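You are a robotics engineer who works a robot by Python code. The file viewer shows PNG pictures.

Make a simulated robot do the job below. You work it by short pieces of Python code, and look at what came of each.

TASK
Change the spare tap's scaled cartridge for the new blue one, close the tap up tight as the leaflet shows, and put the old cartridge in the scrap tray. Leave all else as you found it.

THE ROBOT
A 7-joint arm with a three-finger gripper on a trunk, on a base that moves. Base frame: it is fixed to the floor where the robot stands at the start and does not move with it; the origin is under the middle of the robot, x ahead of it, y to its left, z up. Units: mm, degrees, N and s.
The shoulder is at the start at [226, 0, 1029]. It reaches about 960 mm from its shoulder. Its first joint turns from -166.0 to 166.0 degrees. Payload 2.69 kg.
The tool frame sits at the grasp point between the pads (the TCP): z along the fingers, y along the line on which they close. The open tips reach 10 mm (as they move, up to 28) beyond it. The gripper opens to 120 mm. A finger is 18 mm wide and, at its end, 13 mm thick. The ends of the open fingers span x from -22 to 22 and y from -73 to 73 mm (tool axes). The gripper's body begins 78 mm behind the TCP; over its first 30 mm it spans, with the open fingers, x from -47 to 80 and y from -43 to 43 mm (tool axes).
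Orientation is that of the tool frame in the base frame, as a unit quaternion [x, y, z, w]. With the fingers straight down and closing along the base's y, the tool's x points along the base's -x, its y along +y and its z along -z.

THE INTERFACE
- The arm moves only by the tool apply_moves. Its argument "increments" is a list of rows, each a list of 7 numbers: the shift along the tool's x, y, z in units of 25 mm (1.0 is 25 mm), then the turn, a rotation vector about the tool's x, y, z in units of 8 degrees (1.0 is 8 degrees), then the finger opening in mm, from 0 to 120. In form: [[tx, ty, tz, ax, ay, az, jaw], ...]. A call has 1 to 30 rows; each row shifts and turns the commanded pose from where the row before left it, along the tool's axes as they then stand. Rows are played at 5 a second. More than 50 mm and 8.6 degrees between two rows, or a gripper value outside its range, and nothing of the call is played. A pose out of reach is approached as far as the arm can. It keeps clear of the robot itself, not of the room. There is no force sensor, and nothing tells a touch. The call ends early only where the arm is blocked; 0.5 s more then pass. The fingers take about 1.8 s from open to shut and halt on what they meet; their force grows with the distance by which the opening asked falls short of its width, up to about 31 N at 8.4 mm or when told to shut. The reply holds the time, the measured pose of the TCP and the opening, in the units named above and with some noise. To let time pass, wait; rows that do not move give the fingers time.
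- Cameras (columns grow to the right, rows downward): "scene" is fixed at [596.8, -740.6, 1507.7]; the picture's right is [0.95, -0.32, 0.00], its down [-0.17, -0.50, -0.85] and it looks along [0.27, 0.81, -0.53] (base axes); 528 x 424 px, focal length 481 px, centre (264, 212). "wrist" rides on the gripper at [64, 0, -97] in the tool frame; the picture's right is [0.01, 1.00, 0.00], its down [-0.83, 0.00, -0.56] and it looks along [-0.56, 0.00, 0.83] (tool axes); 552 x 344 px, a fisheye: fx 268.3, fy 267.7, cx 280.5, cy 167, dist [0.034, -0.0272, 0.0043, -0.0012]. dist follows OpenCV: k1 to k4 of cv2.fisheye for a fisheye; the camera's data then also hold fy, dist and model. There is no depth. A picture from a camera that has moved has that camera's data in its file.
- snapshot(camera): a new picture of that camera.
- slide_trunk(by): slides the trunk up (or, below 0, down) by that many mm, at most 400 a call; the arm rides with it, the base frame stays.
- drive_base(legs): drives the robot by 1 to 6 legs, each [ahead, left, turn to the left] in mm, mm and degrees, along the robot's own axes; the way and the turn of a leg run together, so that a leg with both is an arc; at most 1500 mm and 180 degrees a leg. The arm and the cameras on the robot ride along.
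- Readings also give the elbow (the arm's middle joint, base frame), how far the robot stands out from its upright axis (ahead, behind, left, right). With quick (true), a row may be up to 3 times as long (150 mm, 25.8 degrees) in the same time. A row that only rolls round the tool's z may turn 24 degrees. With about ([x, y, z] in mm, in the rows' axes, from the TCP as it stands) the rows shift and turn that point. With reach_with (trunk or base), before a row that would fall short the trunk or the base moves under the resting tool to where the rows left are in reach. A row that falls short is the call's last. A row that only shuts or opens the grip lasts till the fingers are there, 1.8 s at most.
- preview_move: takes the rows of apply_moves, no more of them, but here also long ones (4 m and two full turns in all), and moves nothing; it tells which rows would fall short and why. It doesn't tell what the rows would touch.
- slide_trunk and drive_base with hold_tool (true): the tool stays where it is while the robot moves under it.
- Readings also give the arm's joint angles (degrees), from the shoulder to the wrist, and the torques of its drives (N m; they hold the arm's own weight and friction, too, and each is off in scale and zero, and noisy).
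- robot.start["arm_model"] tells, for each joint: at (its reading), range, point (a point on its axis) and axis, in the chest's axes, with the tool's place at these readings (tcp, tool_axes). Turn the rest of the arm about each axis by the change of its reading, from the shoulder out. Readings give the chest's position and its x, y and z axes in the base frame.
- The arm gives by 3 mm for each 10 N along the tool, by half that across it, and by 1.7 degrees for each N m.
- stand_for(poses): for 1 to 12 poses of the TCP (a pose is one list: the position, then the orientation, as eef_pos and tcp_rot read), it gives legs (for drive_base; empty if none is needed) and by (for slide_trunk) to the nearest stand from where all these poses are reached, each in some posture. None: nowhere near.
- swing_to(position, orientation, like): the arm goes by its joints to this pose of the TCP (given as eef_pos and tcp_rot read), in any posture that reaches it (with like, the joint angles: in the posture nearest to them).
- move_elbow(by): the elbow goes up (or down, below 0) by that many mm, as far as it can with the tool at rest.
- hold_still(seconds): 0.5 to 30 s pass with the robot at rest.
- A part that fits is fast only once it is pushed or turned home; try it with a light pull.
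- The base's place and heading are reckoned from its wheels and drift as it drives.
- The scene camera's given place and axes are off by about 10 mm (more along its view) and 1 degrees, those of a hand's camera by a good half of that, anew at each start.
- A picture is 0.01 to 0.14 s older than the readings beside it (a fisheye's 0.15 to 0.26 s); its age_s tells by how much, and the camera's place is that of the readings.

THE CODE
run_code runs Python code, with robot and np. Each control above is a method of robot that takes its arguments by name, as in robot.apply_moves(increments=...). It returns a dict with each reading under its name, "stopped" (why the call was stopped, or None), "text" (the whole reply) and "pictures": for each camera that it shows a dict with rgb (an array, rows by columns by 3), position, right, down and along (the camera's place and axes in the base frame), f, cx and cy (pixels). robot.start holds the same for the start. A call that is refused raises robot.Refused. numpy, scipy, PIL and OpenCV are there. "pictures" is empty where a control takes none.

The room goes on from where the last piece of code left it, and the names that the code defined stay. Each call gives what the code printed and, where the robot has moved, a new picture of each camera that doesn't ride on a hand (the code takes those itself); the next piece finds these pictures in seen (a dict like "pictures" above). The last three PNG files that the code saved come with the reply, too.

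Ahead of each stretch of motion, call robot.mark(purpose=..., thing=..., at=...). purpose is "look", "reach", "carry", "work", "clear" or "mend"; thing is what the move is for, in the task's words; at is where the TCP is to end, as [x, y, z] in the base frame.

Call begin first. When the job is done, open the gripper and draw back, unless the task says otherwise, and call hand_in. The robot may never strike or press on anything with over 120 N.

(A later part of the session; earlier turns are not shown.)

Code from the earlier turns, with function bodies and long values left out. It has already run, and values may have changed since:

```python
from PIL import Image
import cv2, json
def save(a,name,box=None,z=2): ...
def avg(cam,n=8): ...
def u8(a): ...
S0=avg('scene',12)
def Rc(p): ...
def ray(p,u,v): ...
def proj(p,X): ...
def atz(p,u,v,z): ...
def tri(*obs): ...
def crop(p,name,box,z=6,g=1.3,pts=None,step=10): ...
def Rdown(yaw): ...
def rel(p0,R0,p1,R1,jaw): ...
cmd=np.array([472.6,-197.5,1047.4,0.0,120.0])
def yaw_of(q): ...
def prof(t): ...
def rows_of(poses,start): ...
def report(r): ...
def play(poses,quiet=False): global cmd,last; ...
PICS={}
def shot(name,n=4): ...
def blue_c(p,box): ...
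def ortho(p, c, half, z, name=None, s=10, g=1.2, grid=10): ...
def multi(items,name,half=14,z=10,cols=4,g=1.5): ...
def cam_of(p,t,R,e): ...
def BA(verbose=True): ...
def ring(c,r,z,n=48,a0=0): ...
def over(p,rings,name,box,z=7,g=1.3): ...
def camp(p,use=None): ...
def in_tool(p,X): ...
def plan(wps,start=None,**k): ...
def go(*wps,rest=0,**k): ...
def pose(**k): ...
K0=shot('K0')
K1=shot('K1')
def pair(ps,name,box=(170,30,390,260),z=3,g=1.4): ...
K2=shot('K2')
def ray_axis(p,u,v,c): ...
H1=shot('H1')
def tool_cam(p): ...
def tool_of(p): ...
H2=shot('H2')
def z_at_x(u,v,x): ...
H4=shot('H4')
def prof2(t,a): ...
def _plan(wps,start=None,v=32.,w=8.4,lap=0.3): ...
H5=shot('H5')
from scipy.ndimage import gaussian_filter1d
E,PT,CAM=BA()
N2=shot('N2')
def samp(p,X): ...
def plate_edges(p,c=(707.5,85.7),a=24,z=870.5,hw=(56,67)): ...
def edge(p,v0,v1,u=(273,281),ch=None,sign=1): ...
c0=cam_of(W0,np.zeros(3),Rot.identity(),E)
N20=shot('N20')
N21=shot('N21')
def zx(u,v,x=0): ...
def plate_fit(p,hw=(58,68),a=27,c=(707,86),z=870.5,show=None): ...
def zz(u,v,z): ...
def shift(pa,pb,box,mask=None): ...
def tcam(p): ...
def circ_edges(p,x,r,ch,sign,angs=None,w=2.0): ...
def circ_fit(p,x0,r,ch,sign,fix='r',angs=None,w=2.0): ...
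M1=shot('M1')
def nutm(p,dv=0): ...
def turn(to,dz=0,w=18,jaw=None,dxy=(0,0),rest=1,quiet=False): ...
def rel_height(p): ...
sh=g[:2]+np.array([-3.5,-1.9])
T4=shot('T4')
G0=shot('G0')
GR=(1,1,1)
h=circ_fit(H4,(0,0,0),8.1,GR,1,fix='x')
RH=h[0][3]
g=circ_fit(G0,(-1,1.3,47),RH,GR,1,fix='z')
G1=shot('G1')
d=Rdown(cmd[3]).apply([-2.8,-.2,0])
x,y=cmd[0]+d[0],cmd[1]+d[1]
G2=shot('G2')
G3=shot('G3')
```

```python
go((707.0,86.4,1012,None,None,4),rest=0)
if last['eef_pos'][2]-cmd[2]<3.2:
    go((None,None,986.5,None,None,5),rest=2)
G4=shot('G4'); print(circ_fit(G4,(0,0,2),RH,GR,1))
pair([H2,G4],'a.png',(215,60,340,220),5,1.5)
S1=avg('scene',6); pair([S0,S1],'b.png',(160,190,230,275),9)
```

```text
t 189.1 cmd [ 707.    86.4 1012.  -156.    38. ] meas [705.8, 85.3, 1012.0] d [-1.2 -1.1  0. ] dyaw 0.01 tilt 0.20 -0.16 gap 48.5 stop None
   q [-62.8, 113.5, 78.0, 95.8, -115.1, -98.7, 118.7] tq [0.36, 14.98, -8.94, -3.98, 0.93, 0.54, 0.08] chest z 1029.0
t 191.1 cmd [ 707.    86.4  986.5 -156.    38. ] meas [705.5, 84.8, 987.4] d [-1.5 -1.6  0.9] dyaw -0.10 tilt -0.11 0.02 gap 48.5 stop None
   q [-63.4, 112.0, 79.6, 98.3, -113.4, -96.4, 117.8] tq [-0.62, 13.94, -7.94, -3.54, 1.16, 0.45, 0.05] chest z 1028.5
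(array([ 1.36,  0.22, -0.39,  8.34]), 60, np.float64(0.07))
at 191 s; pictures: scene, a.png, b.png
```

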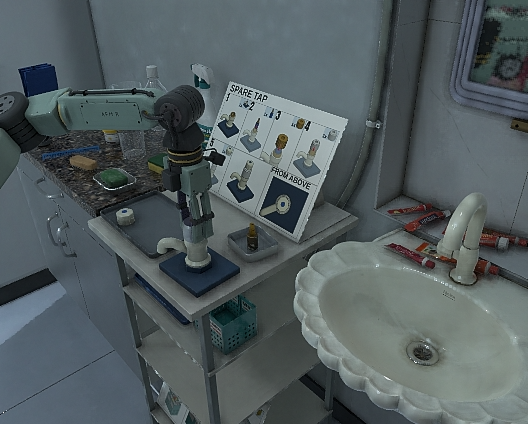

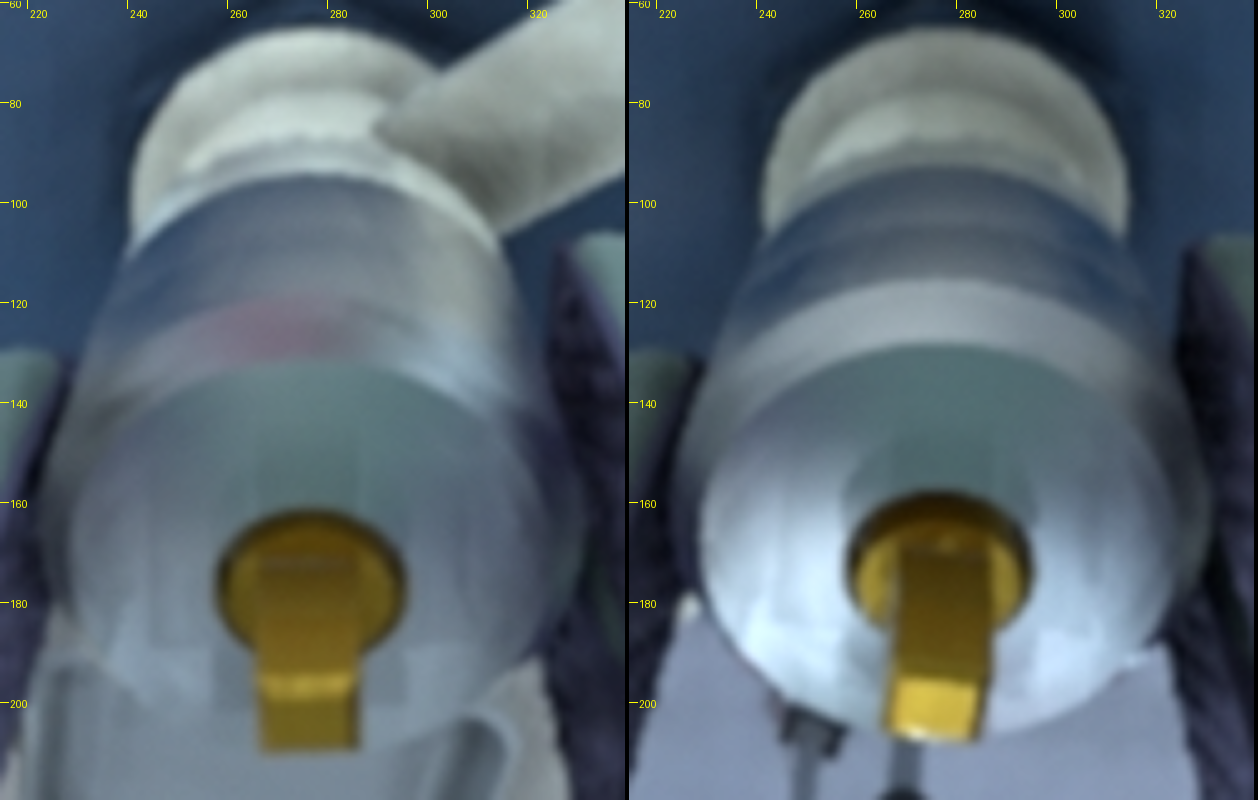

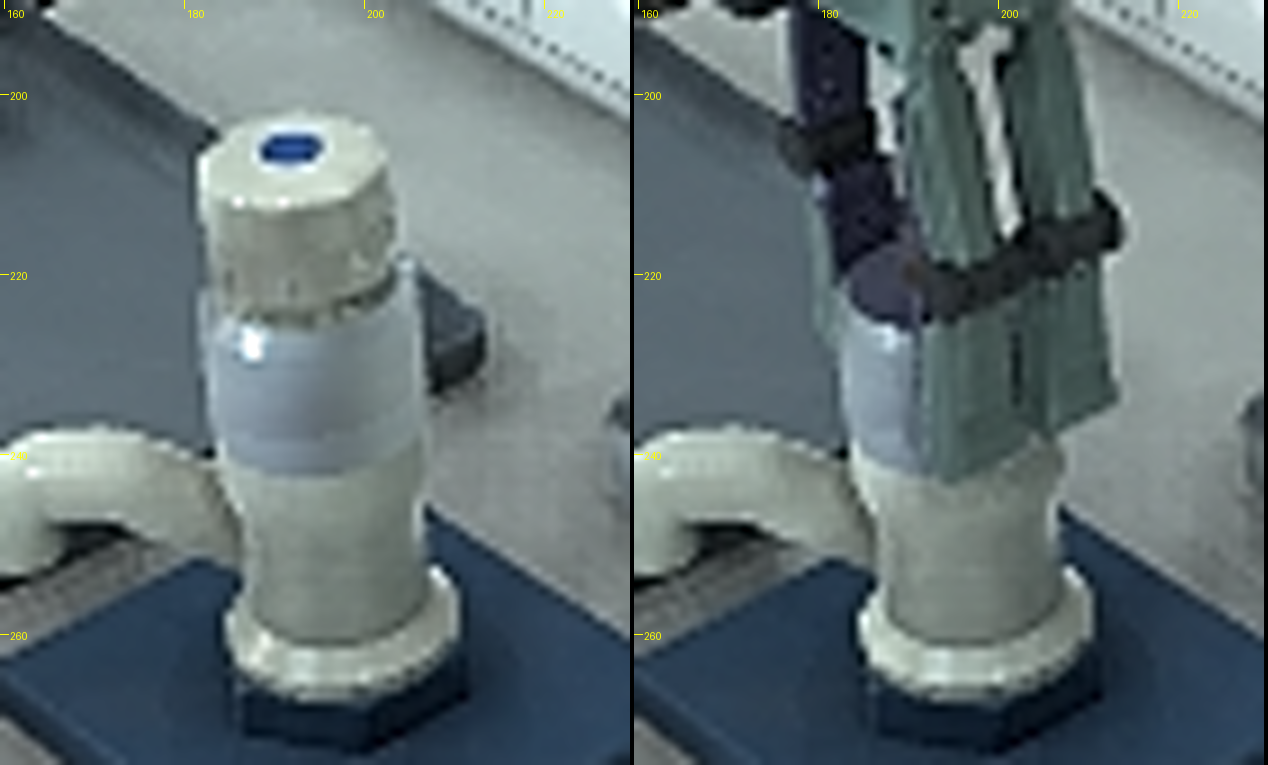

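```python
robot.mark(purpose="work",thing="press the shroud home",at=[706,85.4,987])
play([pose(x=706.1,y=85.4,z=z) for z in (985,983.5,983.5,983.5)])
G5=shot('G5')
robot.mark(purpose="clear",thing="the shroud",at=[706,85.4,1050])
play([pose(z=986),pose(z=987.5),pose(z=987.5,jaw=66),pose(z=987.5,jaw=66)])
G6=shot('G6',8); print(plate_fit(camp(G6)))
pair([H1,G5,G6],'a.png',(215,60,340,220),3.8,1.5)
def sq(p,z,name,c=(0,0)):
    n=240; s=15; ii,jj=np.mgrid[0:n,0:n]
    X=np.stack([c[0]+8-(ii+.5)/s,c[1]-8+(jj+.5)/s,np.full(ii.shape,float(z))],-1).reshape(-1,3)
    uv=proj(tcam(p),X).astype(np.float32).reshape(n,n,2)
    return cv2.resize(cv2.remap(p['rgb'].astype(np.float32),uv[...,0],uv[...,1],cv2.INTER_CUBIC),None,fx=1.5,fy=1.5)
Image.fromarray(u8(np.hstack([sq(N2,-21,''),sq(T4,-19,''),sq(G6,-16.5,''),sq(H1,-16,'')])*1.3)).save('b.png')
```

```text
t 191.9 cmd [ 706.1   85.4  983.5 -156.    38. ] meas [705.4, 84.7, 987.3] d [-0.7 -0.7  3.8] dyaw 0.01 tilt -0.11 0.02 gap 48.5 stop None
   q [-63.3, 112.0, 79.6, 98.4, -113.3, -96.4, 117.6] tq [0.93, 12.79, -6.09, -1.56, 0.27, 0.76, 0.03] chest z 1028.7
t 193.2 cmd [ 706.1   85.4  987.5 -156.    66. ] meas [705.1, 83.9, 986.7] d [-1.  -1.5 -0.8] dyaw 0.01 tilt -0.11 0.02 gap 66.6 stop None
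   q [-63.2, 111.9, 79.6, 98.3, -113.2, -96.4, 117.6] tq [0.51, 15.94, -9.91, -2.88, 0.0, 0.01, 0.05] chest z 1028.4
(array([706.45,  86.26,  25.19]), array([25, 21,  2, 16]), np.float64(0.39))
at 193 s; pictures: scene, a.png, b.png
```

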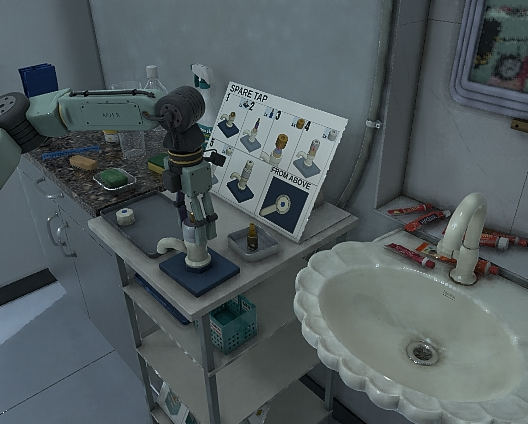

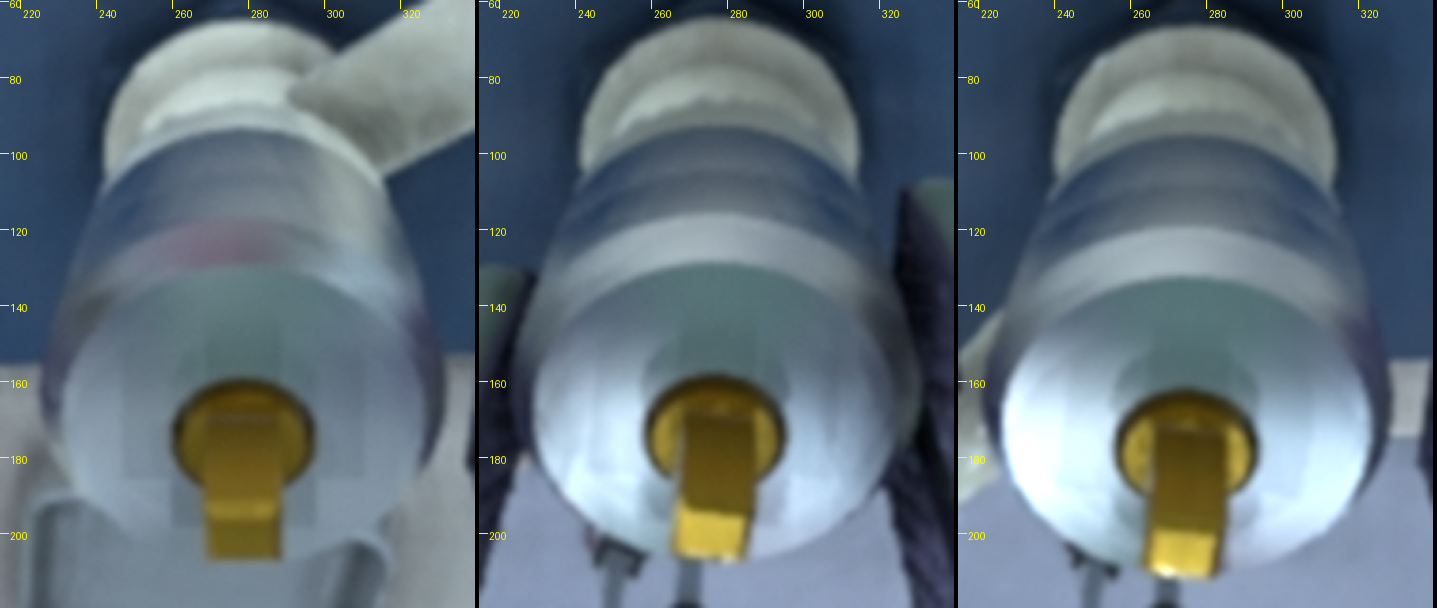

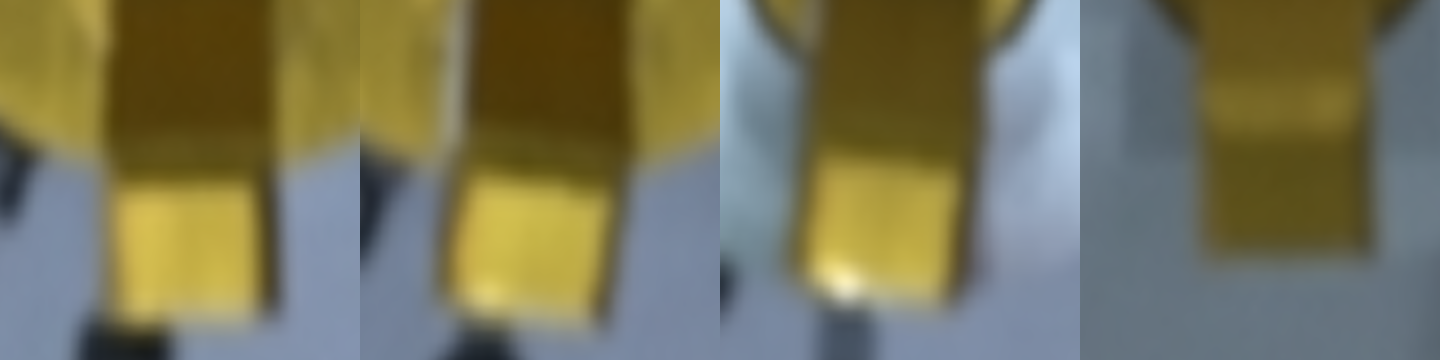

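```python
def blob(p,box,minv=35):
    a=p['rgb'][box[1]:box[3],box[0]:box[2]]; m=a[...,2]-a[...,0]; j,i=np.unravel_index(cv2.GaussianBlur(m,(0,0),2).argmax(),m.shape)
    return blue_c(p,(box[0]+i-20,box[1]+j-20,box[0]+i+21,box[1]+j+21))
cg=camp(G1); u,v=proj(cg,np.array([579,341,891.]))[0]; print(u,v)
b=blue_c(G1,(int(u)-18,int(v)-18,int(u)+18,int(v)+18)); print(b); kp=atz(cg,b[0],b[1],891); print(kp)
robot.mark(purpose="reach",thing="the tap's knob",at=[kp[0],kp[1],896])
go((None,None,1060,None,None,24),(kp[0],kp[1],1045,-133.5,56,40,.4),(None,None,945,None,None,28,.55),rest=3)
F0=shot('F0'); bF=blue_c(F0,(255,105,300,145)); print(bF,zz(bF[0],bF[1],54))
def top_view(p,z,half=28,s=10):
    n=int(2*half*s); ii,jj=np.mgrid[0:n,0:n]
    X=np.stack([half-(ii+.5)/s,-half+(jj+.5)/s,np.full(ii.shape,float(z))],-1).reshape(-1,3)
    uv=proj(tcam(p),X).astype(np.float32).reshape(n,n,2)
    return cv2.remap(p['rgb'].astype(np.float32),uv[...,0],uv[...,1],cv2.INTER_CUBIC)
Image.fromarray(u8(np.hstack([top_view(K2,7),top_view(F0,56.7)])*1.3)).save('a.png')
crop(F0,'b.png',(150,20,410,240),4,1.5,step=20)
```

```text
84.67706807257687 179.78360247940532
(np.float64(84.37681171527144), np.float64(187.254721946085), np.float64(210.01228070175438))
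[572.58 341.56 891.  ]
t 196.9 cmd [ 572.58  341.56  945.   -133.5    56.  ] meas [572.8, 341.9, 943.1] d [ 0.22  0.34 -1.9 ] dyaw -0.19 tilt 0.05 0.11 gap 56.3 stop None
   q [-97.0, 101.7, 77.4, 101.9, -104.2, -99.7, 126.3] tq [0.12, 16.92, -10.63, -1.56, -0.03, 0.04, 0.0] chest z 1029.2
(np.float64(280.61702503440034), np.float64(125.4576373684811), np.float64(355.80232147758915)) [-0.45  2.04 54.  ]
at 197 s; pictures: scene, a.png, b.png
```

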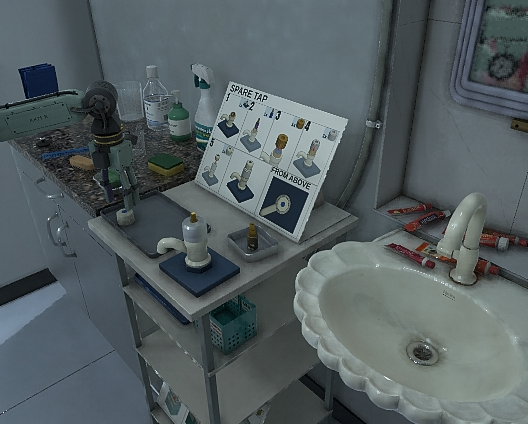

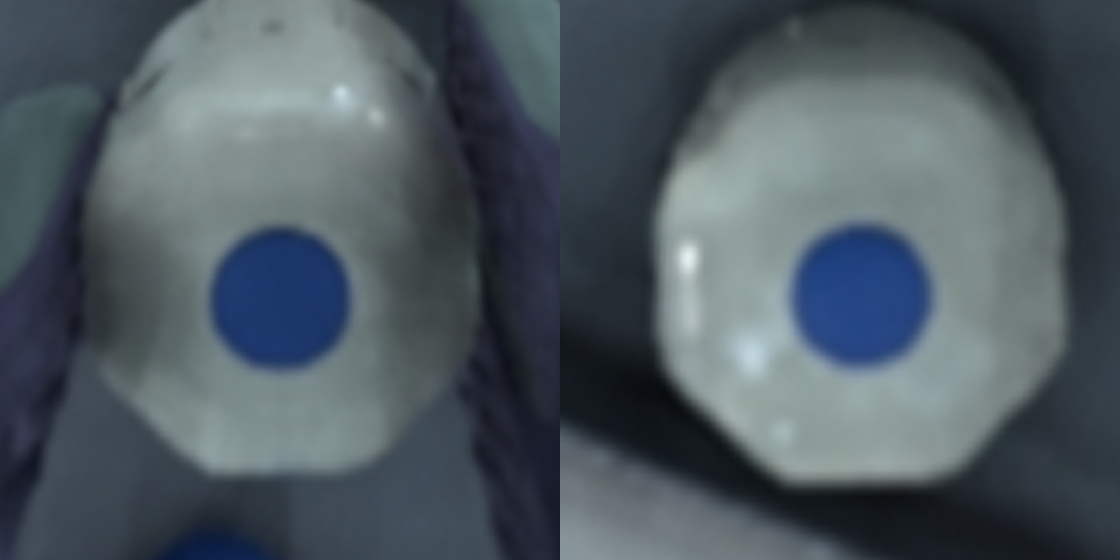

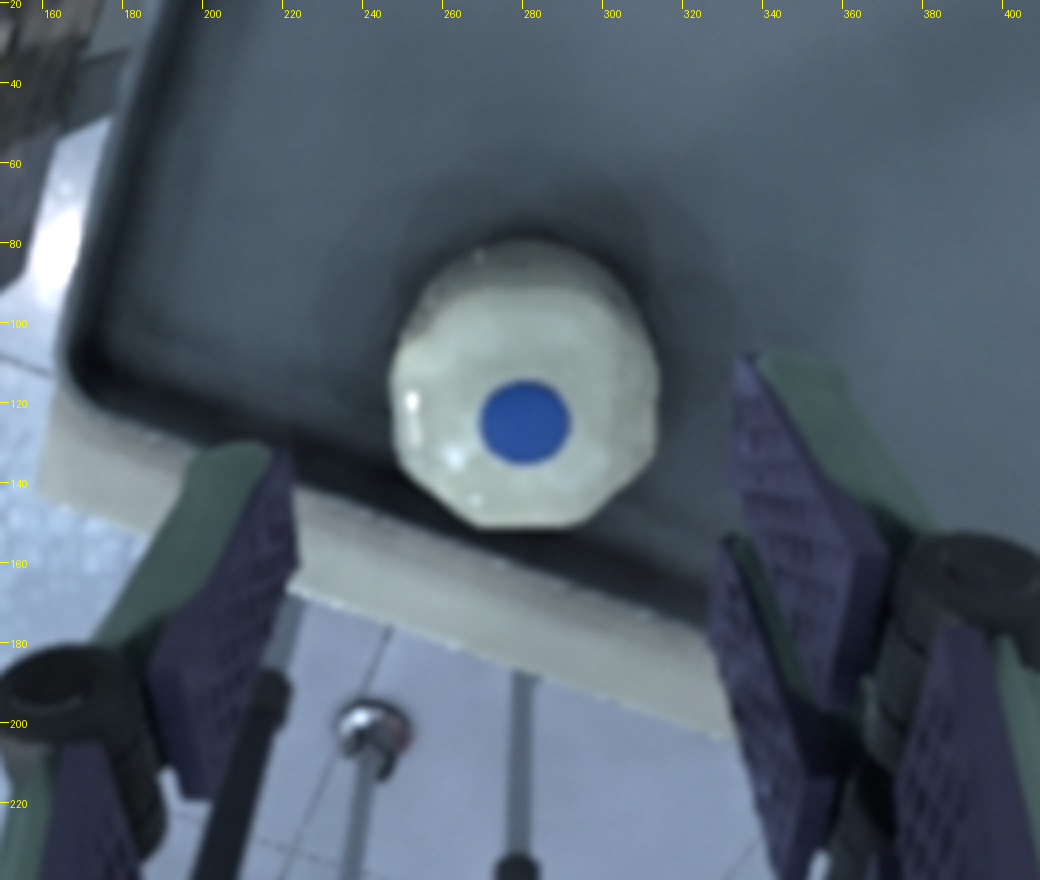

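```python
print([zz(u,v,72) for u,v in ((200,132),(222,140),(300,167),(325,177))])
d=Rdown(cmd[3]).apply([.5,1.7,0])
go((cmd[0]+d[0],cmd[1]+d[1],897,None,52,13),rest=3)
F1=shot('F1'); bF=blue_c(F1,(254,150,300,192)); print(bF,blue_c(K2,(254,150,300,192)))
pair([K2,F1],'a.png',(205,80,350,220),4.5,1.5)
```

```text
[array([-13.19, -54.85,  72.  ]), array([-19.79, -39.44,  72.  ]), array([-42.5,  16.8,  72. ]), array([-51.64,  36.6 ,  72.  ])]
t 198.6 cmd [ 574.16  340.75  897.   -133.5    52.  ] meas [573.9, 339.5, 896.0] d [-0.26 -1.25 -1.  ] dyaw -0.19 tilt 0.15 0.06 gap 52.4 stop None
   q [-97.2, 98.6, 81.2, 104.2, -100.5, -96.5, 125.4] tq [0.6, 16.77, -10.68, -1.38, -0.01, -0.02, 0.03] chest z 1026.9
(np.float64(276.1459914290189), np.float64(170.29962840098526), np.float64(595.2288135593219)) (np.float64(276.400514473695), np.float64(170.789964465038), np.float64(588.7815533980583))
at 199 s; pictures: scene, a.png
```

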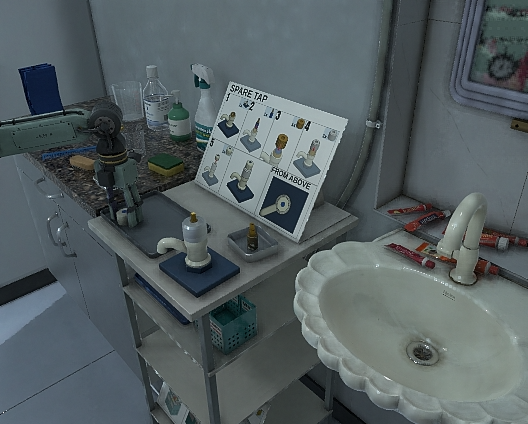

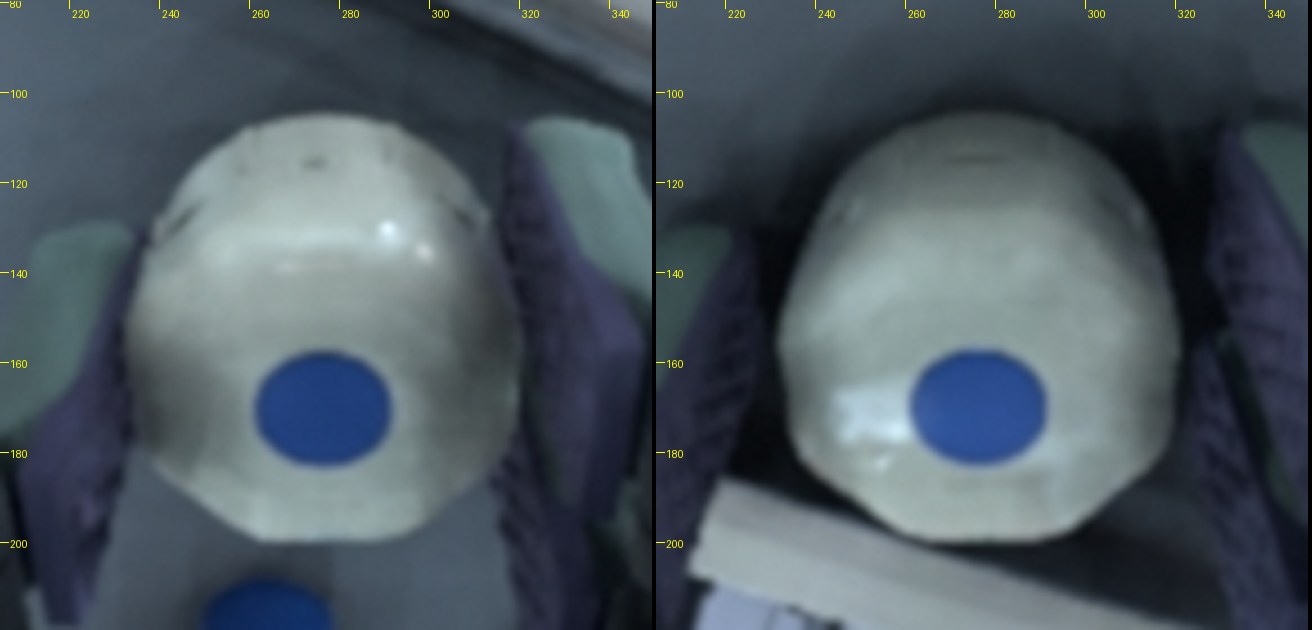

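```python
play([pose(jaw=28),pose(jaw=28)])
F2=shot('F2'); print(blue_c(F2,(254,150,300,192)))
robot.mark(purpose="carry",thing="the knob, onto the stem",at=[705.5,85.3,1025])
go((None,None,1072,None,None,28),(705.4,85.3,1072,-138.3,None,40,.5),(None,None,1046,None,None,10,.4),rest=3)
F3=shot('F3'); print(blue_c(F3,(254,150,300,192)),plate_fit(camp(F3)))
pair([K1,F3],'a.png',(215,40,340,210),5.5,1.4)
```

```text
t 199.8 cmd [ 574.16  340.75  897.   -133.5    28.  ] meas [574.1, 340.0, 896.2] d [-0.06 -0.75 -0.8 ] dyaw -0.19 tilt 0.15 0.06 gap 40.4 stop None
   q [-97.1, 98.6, 81.2, 104.1, -100.5, -96.5, 125.5] tq [0.27, 16.32, -10.62, -1.15, 0.02, 0.0, 0.05] chest z 1027.0
(np.float64(276.2520410810481), np.float64(171.6112866059302), np.float64(590.3513513513514))
t 203.7 cmd [ 705.4   85.3 1046.  -138.3   28. ] meas [704.5, 84.6, 1044.3] d [-0.9 -0.7 -1.7] dyaw -0.12 tilt 0.19 0.17 gap 40.4 stop None
   q [-61.8, 114.0, 74.3, 92.9, -115.5, -103.3, 100.9] tq [0.82, 16.13, -9.67, -3.19, 0.02, -0.05, 0.04] chest z 1029.4
(np.float64(276.1084871056937), np.float64(171.70807234354717), np.float64(600.7118644067798)) (array([709.85,  86.08,  24.86]), array([19, 25,  2, 17]), np.float64(0.54))
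at 204 s; pictures: scene, a.png
```

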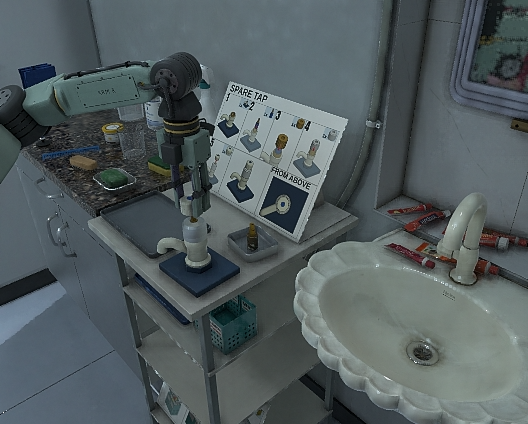

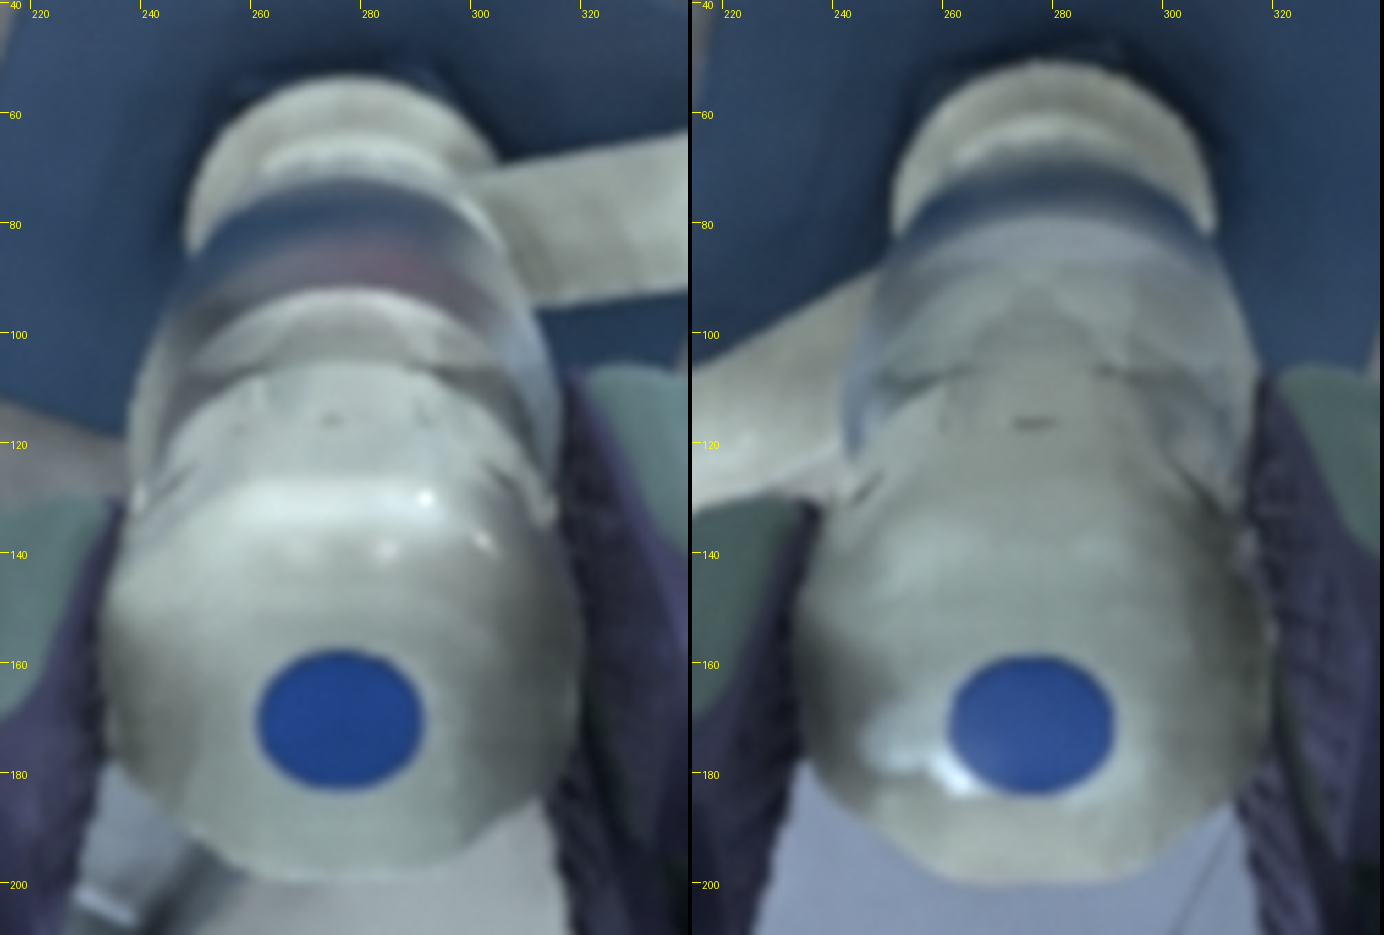

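```python
def vedge(p,v0,v1,uc,ch,sign): return edge(p,v0,v1,u=(int(uc)-3,int(uc)+4),ch=ch,sign=sign)
def hedge(p,u0,u1,vc,ch,sign):
    a=p['rgb'][vc-2:vc+3].mean(0)@np.array(ch,float); g=sign*np.gradient(gaussian_filter1d(a,.7)); j=u0+g[u0:u1].argmax(); y=g[j-1:j+2]
    return j+.5*(y[0]-y[2])/(y[0]-2*y[1]+y[2])
def axis_est(p,z):
    out={}
    zt=z-885; uv=proj(c0,np.array([27,0,zt]))[0]; v=vedge(p,int(uv[1])-5,int(uv[1])+6,278,(1,1,1),1); out['flange x']=zz(278,v,zt)[0]-27
    f=circ_fit(p,(0,0,zt),27,(1,1,1),-1,fix='z',angs=list(range(-70,71,5)) ,w=4)[0]; out['flange fit']=f
    zt=z-949; uv=proj(c0,np.array([24,0,zt]))[0]; v=vedge(p,int(uv[1])-5,int(uv[1])+6,278,(1,1,1),-1); out['skirt x']=zz(278,v,zt)[0]-24
    return out
for n,z in (('K0',1025),('K1',1039),('C2',1025),('H0',1045),('H1',986),('G6',987.2),('G5',987.3),('F3',1045.3)):
    print(n,{k:np.round(v,2) for k,v in axis_est(PICS[n],z).items()})
crop(F3,'a.png',(232,42,328,140),10,1.4,step=5)
crop(K1,'b.png',(232,42,328,140),10,1.2,step=5)
```

```text
K0 {'flange x': np.float64(-0.33), 'flange fit': array([ -2.02,   0.12, 140.  ,  28.63]), 'skirt x': np.float64(0.37)}
K1 {'flange x': np.float64(-0.16), 'flange fit': array([ -1.67,   0.01, 154.  ,  28.58]), 'skirt x': np.float64(0.43)}
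C2 {'flange x': np.float64(-0.81), 'flange fit': array([ -2.37,  -0.91, 140.  ,  28.6 ]), 'skirt x': np.float64(-0.16)}
code58:9: RuntimeWarning: invalid value encountered in scalar divide
  ww=np.clip(g-.6*g[j],0,None); out.append(proj(c,np.array(x)+(ww*rr).sum()/ww.sum()*n)[0])
Traceback (most recent call last):
  File "code75", line 13, in <module>
    print(n,{k:np.round(v,2) for k,v in axis_est(PICS[n],z).items()})
                                        ~~~~~~~~^^^^^^^^^^^
  File "code75", line 9, in axis_est
    f=circ_fit(p,(0,0,zt),27,(1,1,1),-1,fix='z',angs=list(range(-70,71,5)) ,w=4)[0]; out['flange fit']=f
      ~~~~~~~~^^^^^^^^^^^^^^^^^^^^^^^^^^^^^^^^^^^^^^^^^^^^^^^^^^^^^^^^^^^^^^^^^^
  File "code58", line 17, in circ_fit
    s=least_squares(f,x[idx],loss='cauchy',f_scale=.2); x[idx]=s.x
ValueError: Residuals are not finite in the initial point.
at 204 s; pictures: none, as the robot has not moved
```

```python
def circ_edges(p,x,r,ch,sign,angs=None,w=2.0):
    c=tcam(p); out=[]
    for a in (np.arange(0,360,6) if angs is None else angs):
        n=np.array([np.cos(np.radians(a)),np.sin(np.radians(a)),0]); rr=r+np.arange(-w,w+.01,.1); X=np.array(x)+rr[:,None]*n
        v=samp(c,X)@np.array(ch,float); g=sign*np.gradient(gaussian_filter1d(v,2)); j=g.argmax()
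        if j<3 or j>len(g)-4 or not g[j]>0: continue
        ww=np.clip(g-.6*g[j],0,None); out.append(proj(c,np.array(x)+(ww*rr).sum()/ww.sum()*n)[0])
    return np.array(out)
for n,z in (('K0',1025),('K1',1039),('H0',1045),('H1',986),('G6',987.2),('G5',987.3),('F3',1045.3)):
    print(n,{k:np.round(v,2) for k,v in axis_est(PICS[n],z).items()})
for n,z,vc in (('K1',1039,119),('F3',1045.3,114)):
    p=PICS[n]; print(n,[(v,round(hedge(p,234,252,v,(1,1,0),1 if n=='K1' else -1),1),round(hedge(p,304,321,v,(1,1,0),-1),1)) for v in (96,100,104,108)])
crop(F3,'a.png',(232,42,328,140),10,1.4,step=5)
crop(K1,'b.png',(232,42,328,140),10,1.2,step=5)
```

```text
K0 {'flange x': np.float64(-0.33), 'flange fit': array([ -2.02,   0.12, 140.  ,  28.63]), 'skirt x': np.float64(0.37)}
K1 {'flange x': np.float64(-0.16), 'flange fit': array([ -1.67,   0.01, 154.  ,  28.58]), 'skirt x': np.float64(0.43)}
H0 {'flange x': np.float64(0.17), 'flange fit': array([ -0.94,  -1.28, 160.  ,  28.43]), 'skirt x': np.float64(1.09)}
H1 {'flange x': np.float64(-0.02), 'flange fit': array([ -0.88,   0.56, 101.  ,  28.1 ]), 'skirt x': np.float64(1.51)}
G6 {'flange x': np.float64(-1.29), 'flange fit': array([ -2.54,  -0.8 , 102.2 ,  28.57]), 'skirt x': np.float64(0.13)}
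G5 {'flange x': np.float64(0.33), 'flange fit': array([ -0.76,  -0.03, 102.3 ,  27.98]), 'skirt x': np.float64(1.39)}
F3 {'flange x': np.float64(1.54), 'flange fit': array([  0.46,   1.71, 160.3 ,  28.11]), 'skirt x': np.float64(3.75)}
K1 [(96, np.float64(243.8), np.float64(311.6)), (100, np.float64(242.5), np.float64(312.8)), (104, np.float64(241.1), np.float64(314.0)), (108, np.float64(239.7), np.float64(315.1))]
F3 [(96, np.float64(246.7), np.float64(314.2)), (100, np.float64(246.3), np.float64(315.5)), (104, np.float64(243.0), np.float64(316.8)), (108, np.float64(247.8), np.float64(317.1))]
at 204 s; pictures: a.png, b.png
```

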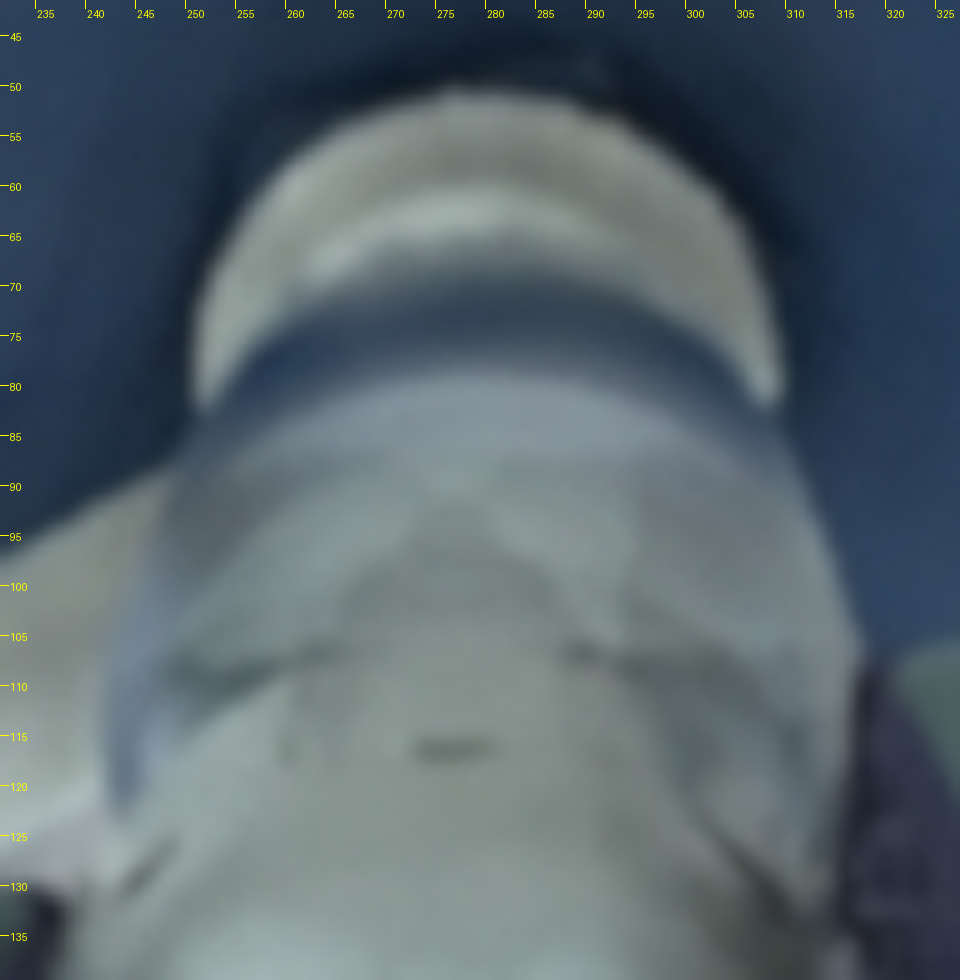

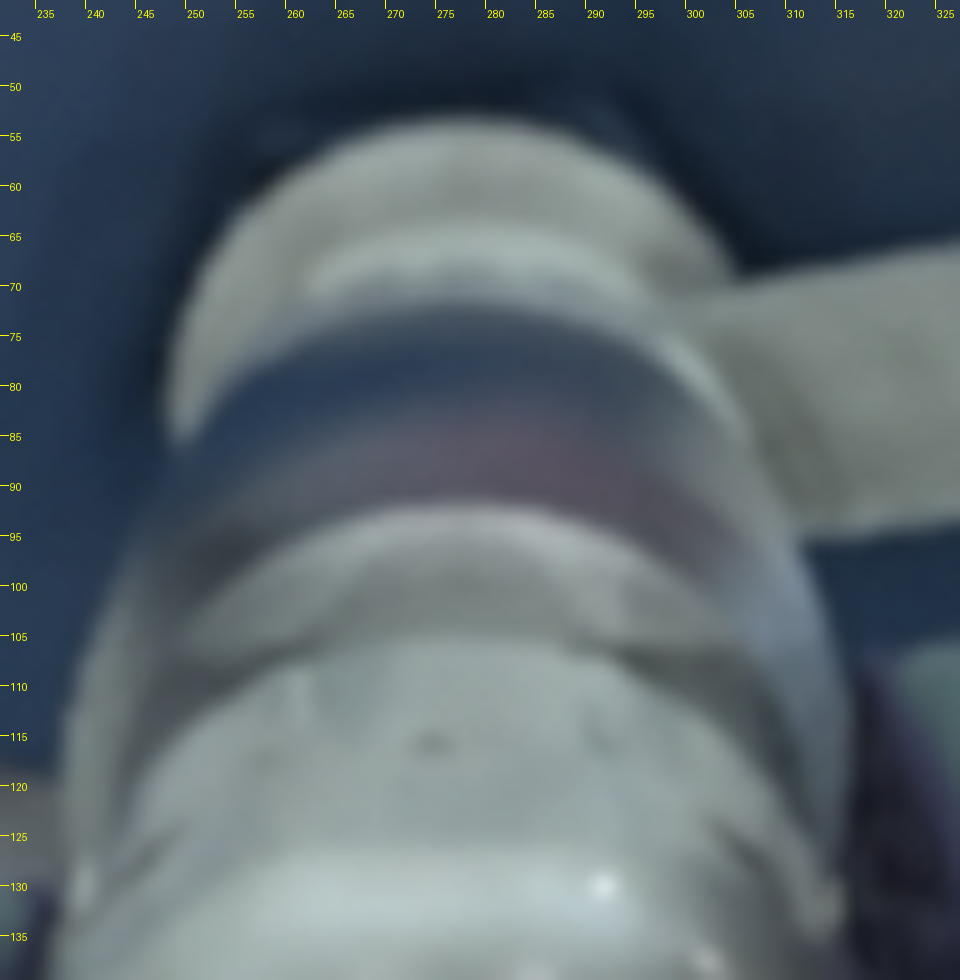

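```python
go((707.2,84.95,1041.5,None,None,2.5),rest=3)
F4=shot('F4'); print(axis_est(F4,1041.5))
for n in ('K1','F4'):
    p=PICS[n]; print(n,[(v,round(hedge(p,304,321,v,(1,1,0),-1),1)) for v in (96,100,104)],blue_c(p,(254,150,300,192)))
crop(F4,'a.png',(232,42,328,140),10,1.4,step=5)
```

```text
t 205.0 cmd [ 707.2    84.95 1041.5  -138.3    28.  ] meas [707.7, 83.5, 1040.2] d [ 0.5  -1.45 -1.3 ] dyaw -0.12 tilt 0.19 0.17 gap 40.4 stop None
   q [-61.4, 113.6, 74.7, 92.9, -115.0, -103.0, 100.8] tq [0.37, 15.82, -9.62, -2.88, 0.02, 0.02, 0.03] chest z 1029.4
{'flange x': np.float64(0.02237050982437694), 'flange fit': array([ -1.44,  -0.98, 156.5 ,  28.27]), 'skirt x': np.float64(2.6330322902874173)}
K1 [(96, np.float64(311.6)), (100, np.float64(312.8)), (104, np.float64(314.0))] (np.float64(276.3701219593826), np.float64(170.7175388569822), np.float64(583.5703125))
F4 [(96, np.float64(309.9)), (100, np.float64(311.0)), (104, np.float64(312.1))] (np.float64(276.16233634866035), np.float64(171.6645328169706), np.float64(599.1515151515152))
at 205 s; pictures: scene, a.png
```

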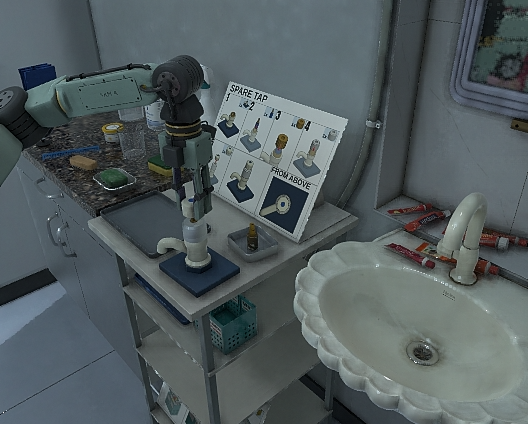

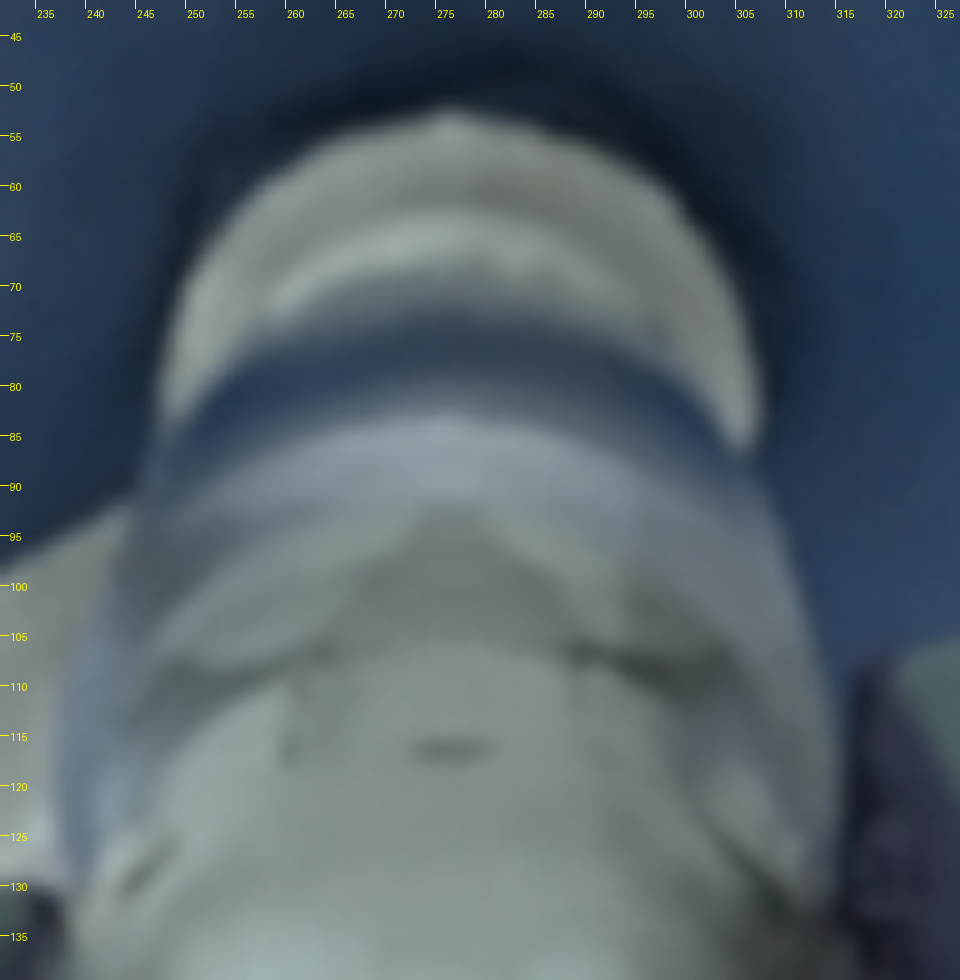

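```python
go((706.8,85.4,1038,None,None,2),(None,None,1032,None,None,2,.6),rest=2)
F5=shot('F5'); print(axis_est(F5,1032),blue_c(F5,(254,150,300,192)))
pair([K0,F5],'a.png',(215,40,340,210),5.5,1.4)
```

```text
t 206.5 cmd [ 706.8   85.4 1032.  -138.3   28. ] meas [706.9, 85.2, 1038.2] d [ 0.1 -0.2  6.2] dyaw 0.03 tilt -0.07 0.15 gap 40.4 stop None
   q [-61.5, 113.1, 74.8, 93.3, -114.5, -102.8, 100.7] tq [1.14, 12.35, -5.09, -1.2, -0.03, 0.43, 0.02] chest z 1029.5
{'flange x': np.float64(-0.08928480944744877), 'flange fit': array([ -0.62,   0.13, 147.  ,  27.58]), 'skirt x': np.float64(3.4352519985033254)} (np.float64(276.1260620430745), np.float64(171.6623620402518), np.float64(600.457627118644))
at 207 s; pictures: scene, a.png
```

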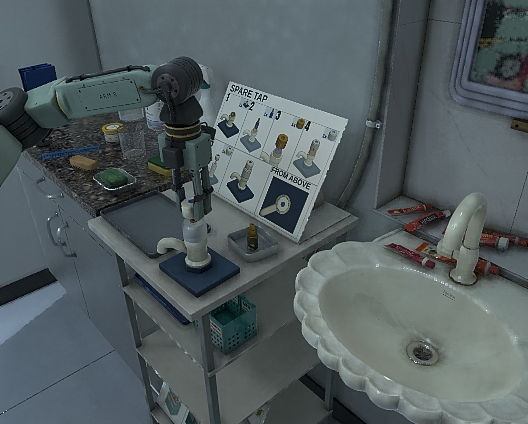

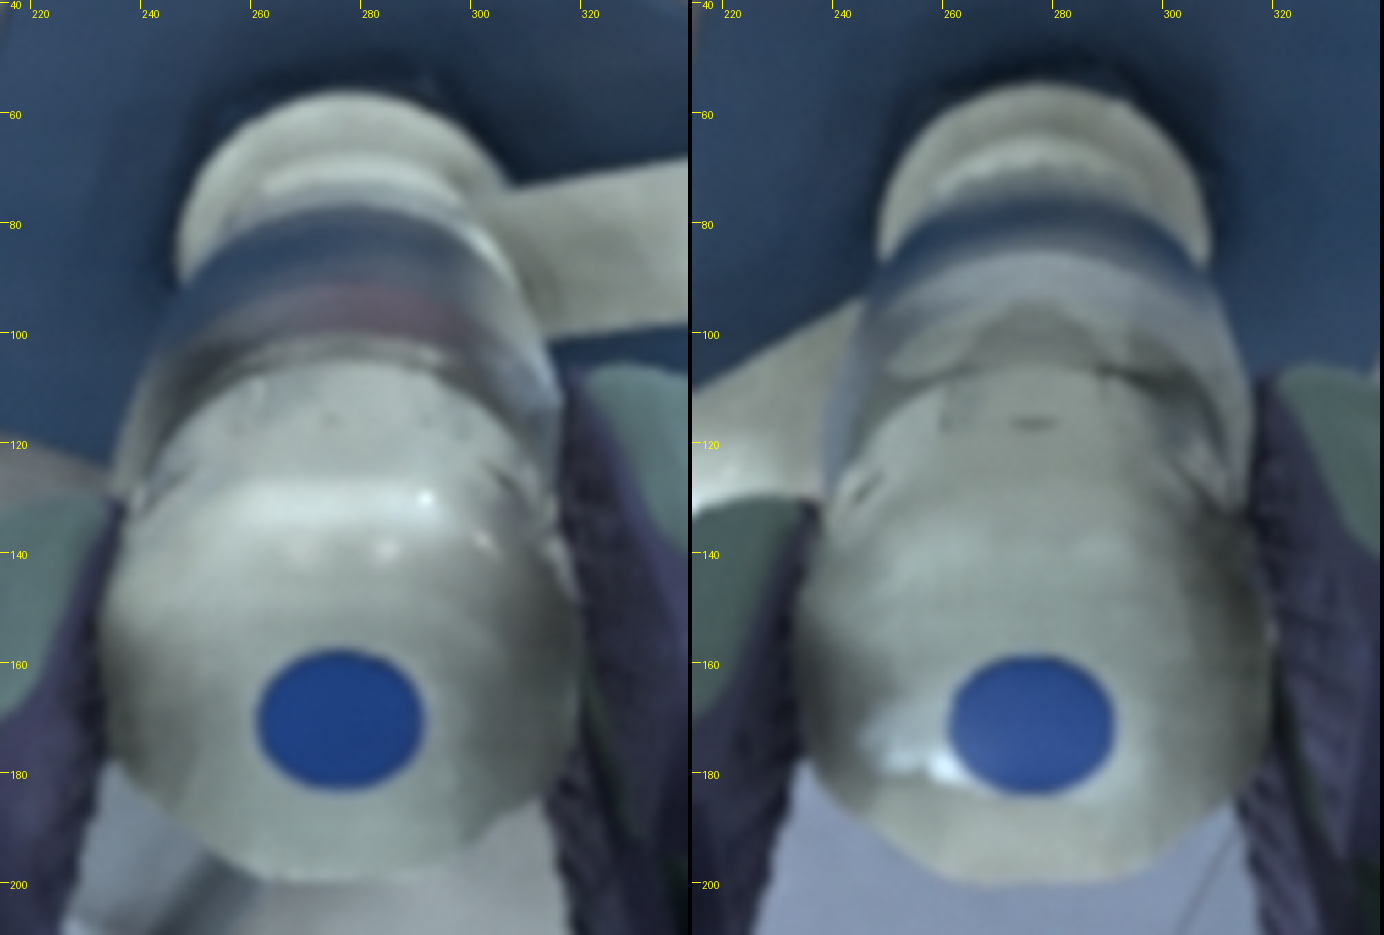

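```python
robot.mark(purpose="work",thing="seat the knob on the stem's square",at=[706,85,1025])
d=Rdown(cmd[3]).apply([-.9,-.3,0]); x,y=cmd[0]+d[0],cmd[1]+d[1]
play([pose(z=1036),pose(x=x,y=y,z=1036),pose(x=x,y=y,z=1035),pose(x=x,y=y,z=1034),pose(x=x,y=y,z=1034),pose(x=x,y=y,z=1034)])
F6=shot('F6'); print(axis_est(F6,1038),blue_c(F6,(254,150,300,192)))
pair([K1,F5,F6],'a.png',(230,40,330,140),4.8,1.4)
```

```text
t 207.8 cmd [ 705.93   85.03 1034.   -138.3    28.  ] meas [706.8, 85.1, 1038.3] d [0.87 0.07 4.3 ] dyaw 0.14 tilt -0.07 0.15 gap 40.4 stop None
   q [-61.6, 113.0, 74.6, 93.5, -114.3, -102.9, 100.4] tq [1.26, 13.27, -6.89, -0.97, -0.64, 0.14, 0.02] chest z 1029.3
{'flange x': np.float64(-1.2151230345455701), 'flange fit': array([ -2.44,   0.18, 153.  ,  28.28]), 'skirt x': np.float64(1.8654403457107804)} (np.float64(276.12807910091686), np.float64(171.67270271047107), np.float64(599.844827586207))
at 208 s; pictures: scene, a.png
```

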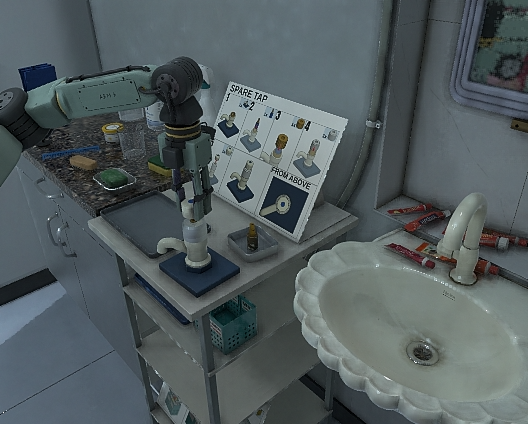

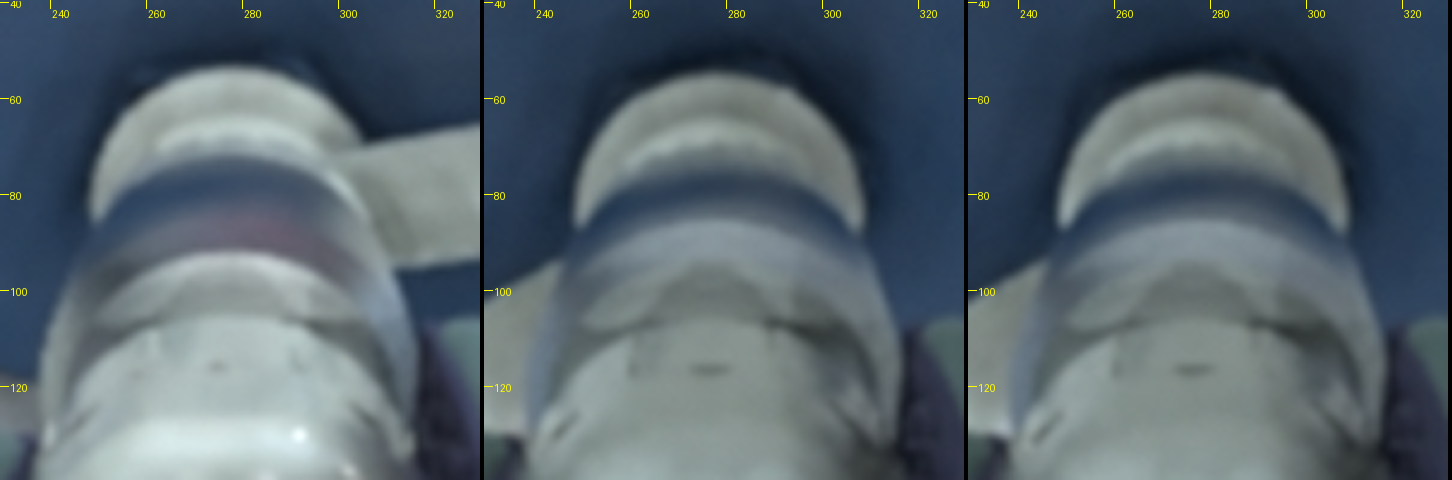

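```python
y0=cmd[3]
for a in (-2.5,-5):
    play([pose(x=706.5,y=85.2,z=1034,yaw=y0+a)]*2)
    if last['eef_pos'][2]<1035.8 or abs(last['joint torques'][6]-.04)>.15: break
F7=shot('F7'); print(axis_est(F7,1038),blue_c(F7,(254,150,300,192)))
pair([F6,F7],'a.png',(215,40,340,210),5.5,1.4)
```

```text
t 208.4 cmd [ 706.5   85.2 1034.  -140.8   28. ] meas [706.9, 84.5, 1032.9] d [ 0.4 -0.7 -1.1] dyaw 0.06 tilt 0.12 0.32 gap 40.4 stop None
   q [-61.7, 113.1, 75.0, 93.8, -114.4, -102.5, 103.0] tq [1.33, 15.84, -10.21, -2.46, -0.13, 0.82, 0.05] chest z 1028.4
{'flange x': np.float64(-0.9809374897350196), 'flange fit': array([ -2.52,  -0.14, 153.  ,  28.51]), 'skirt x': np.float64(1.7929453450446644)} (np.float64(276.14135949585483), np.float64(171.69355050955508), np.float64(599.938596491228))
at 208 s; pictures: scene, a.png
```

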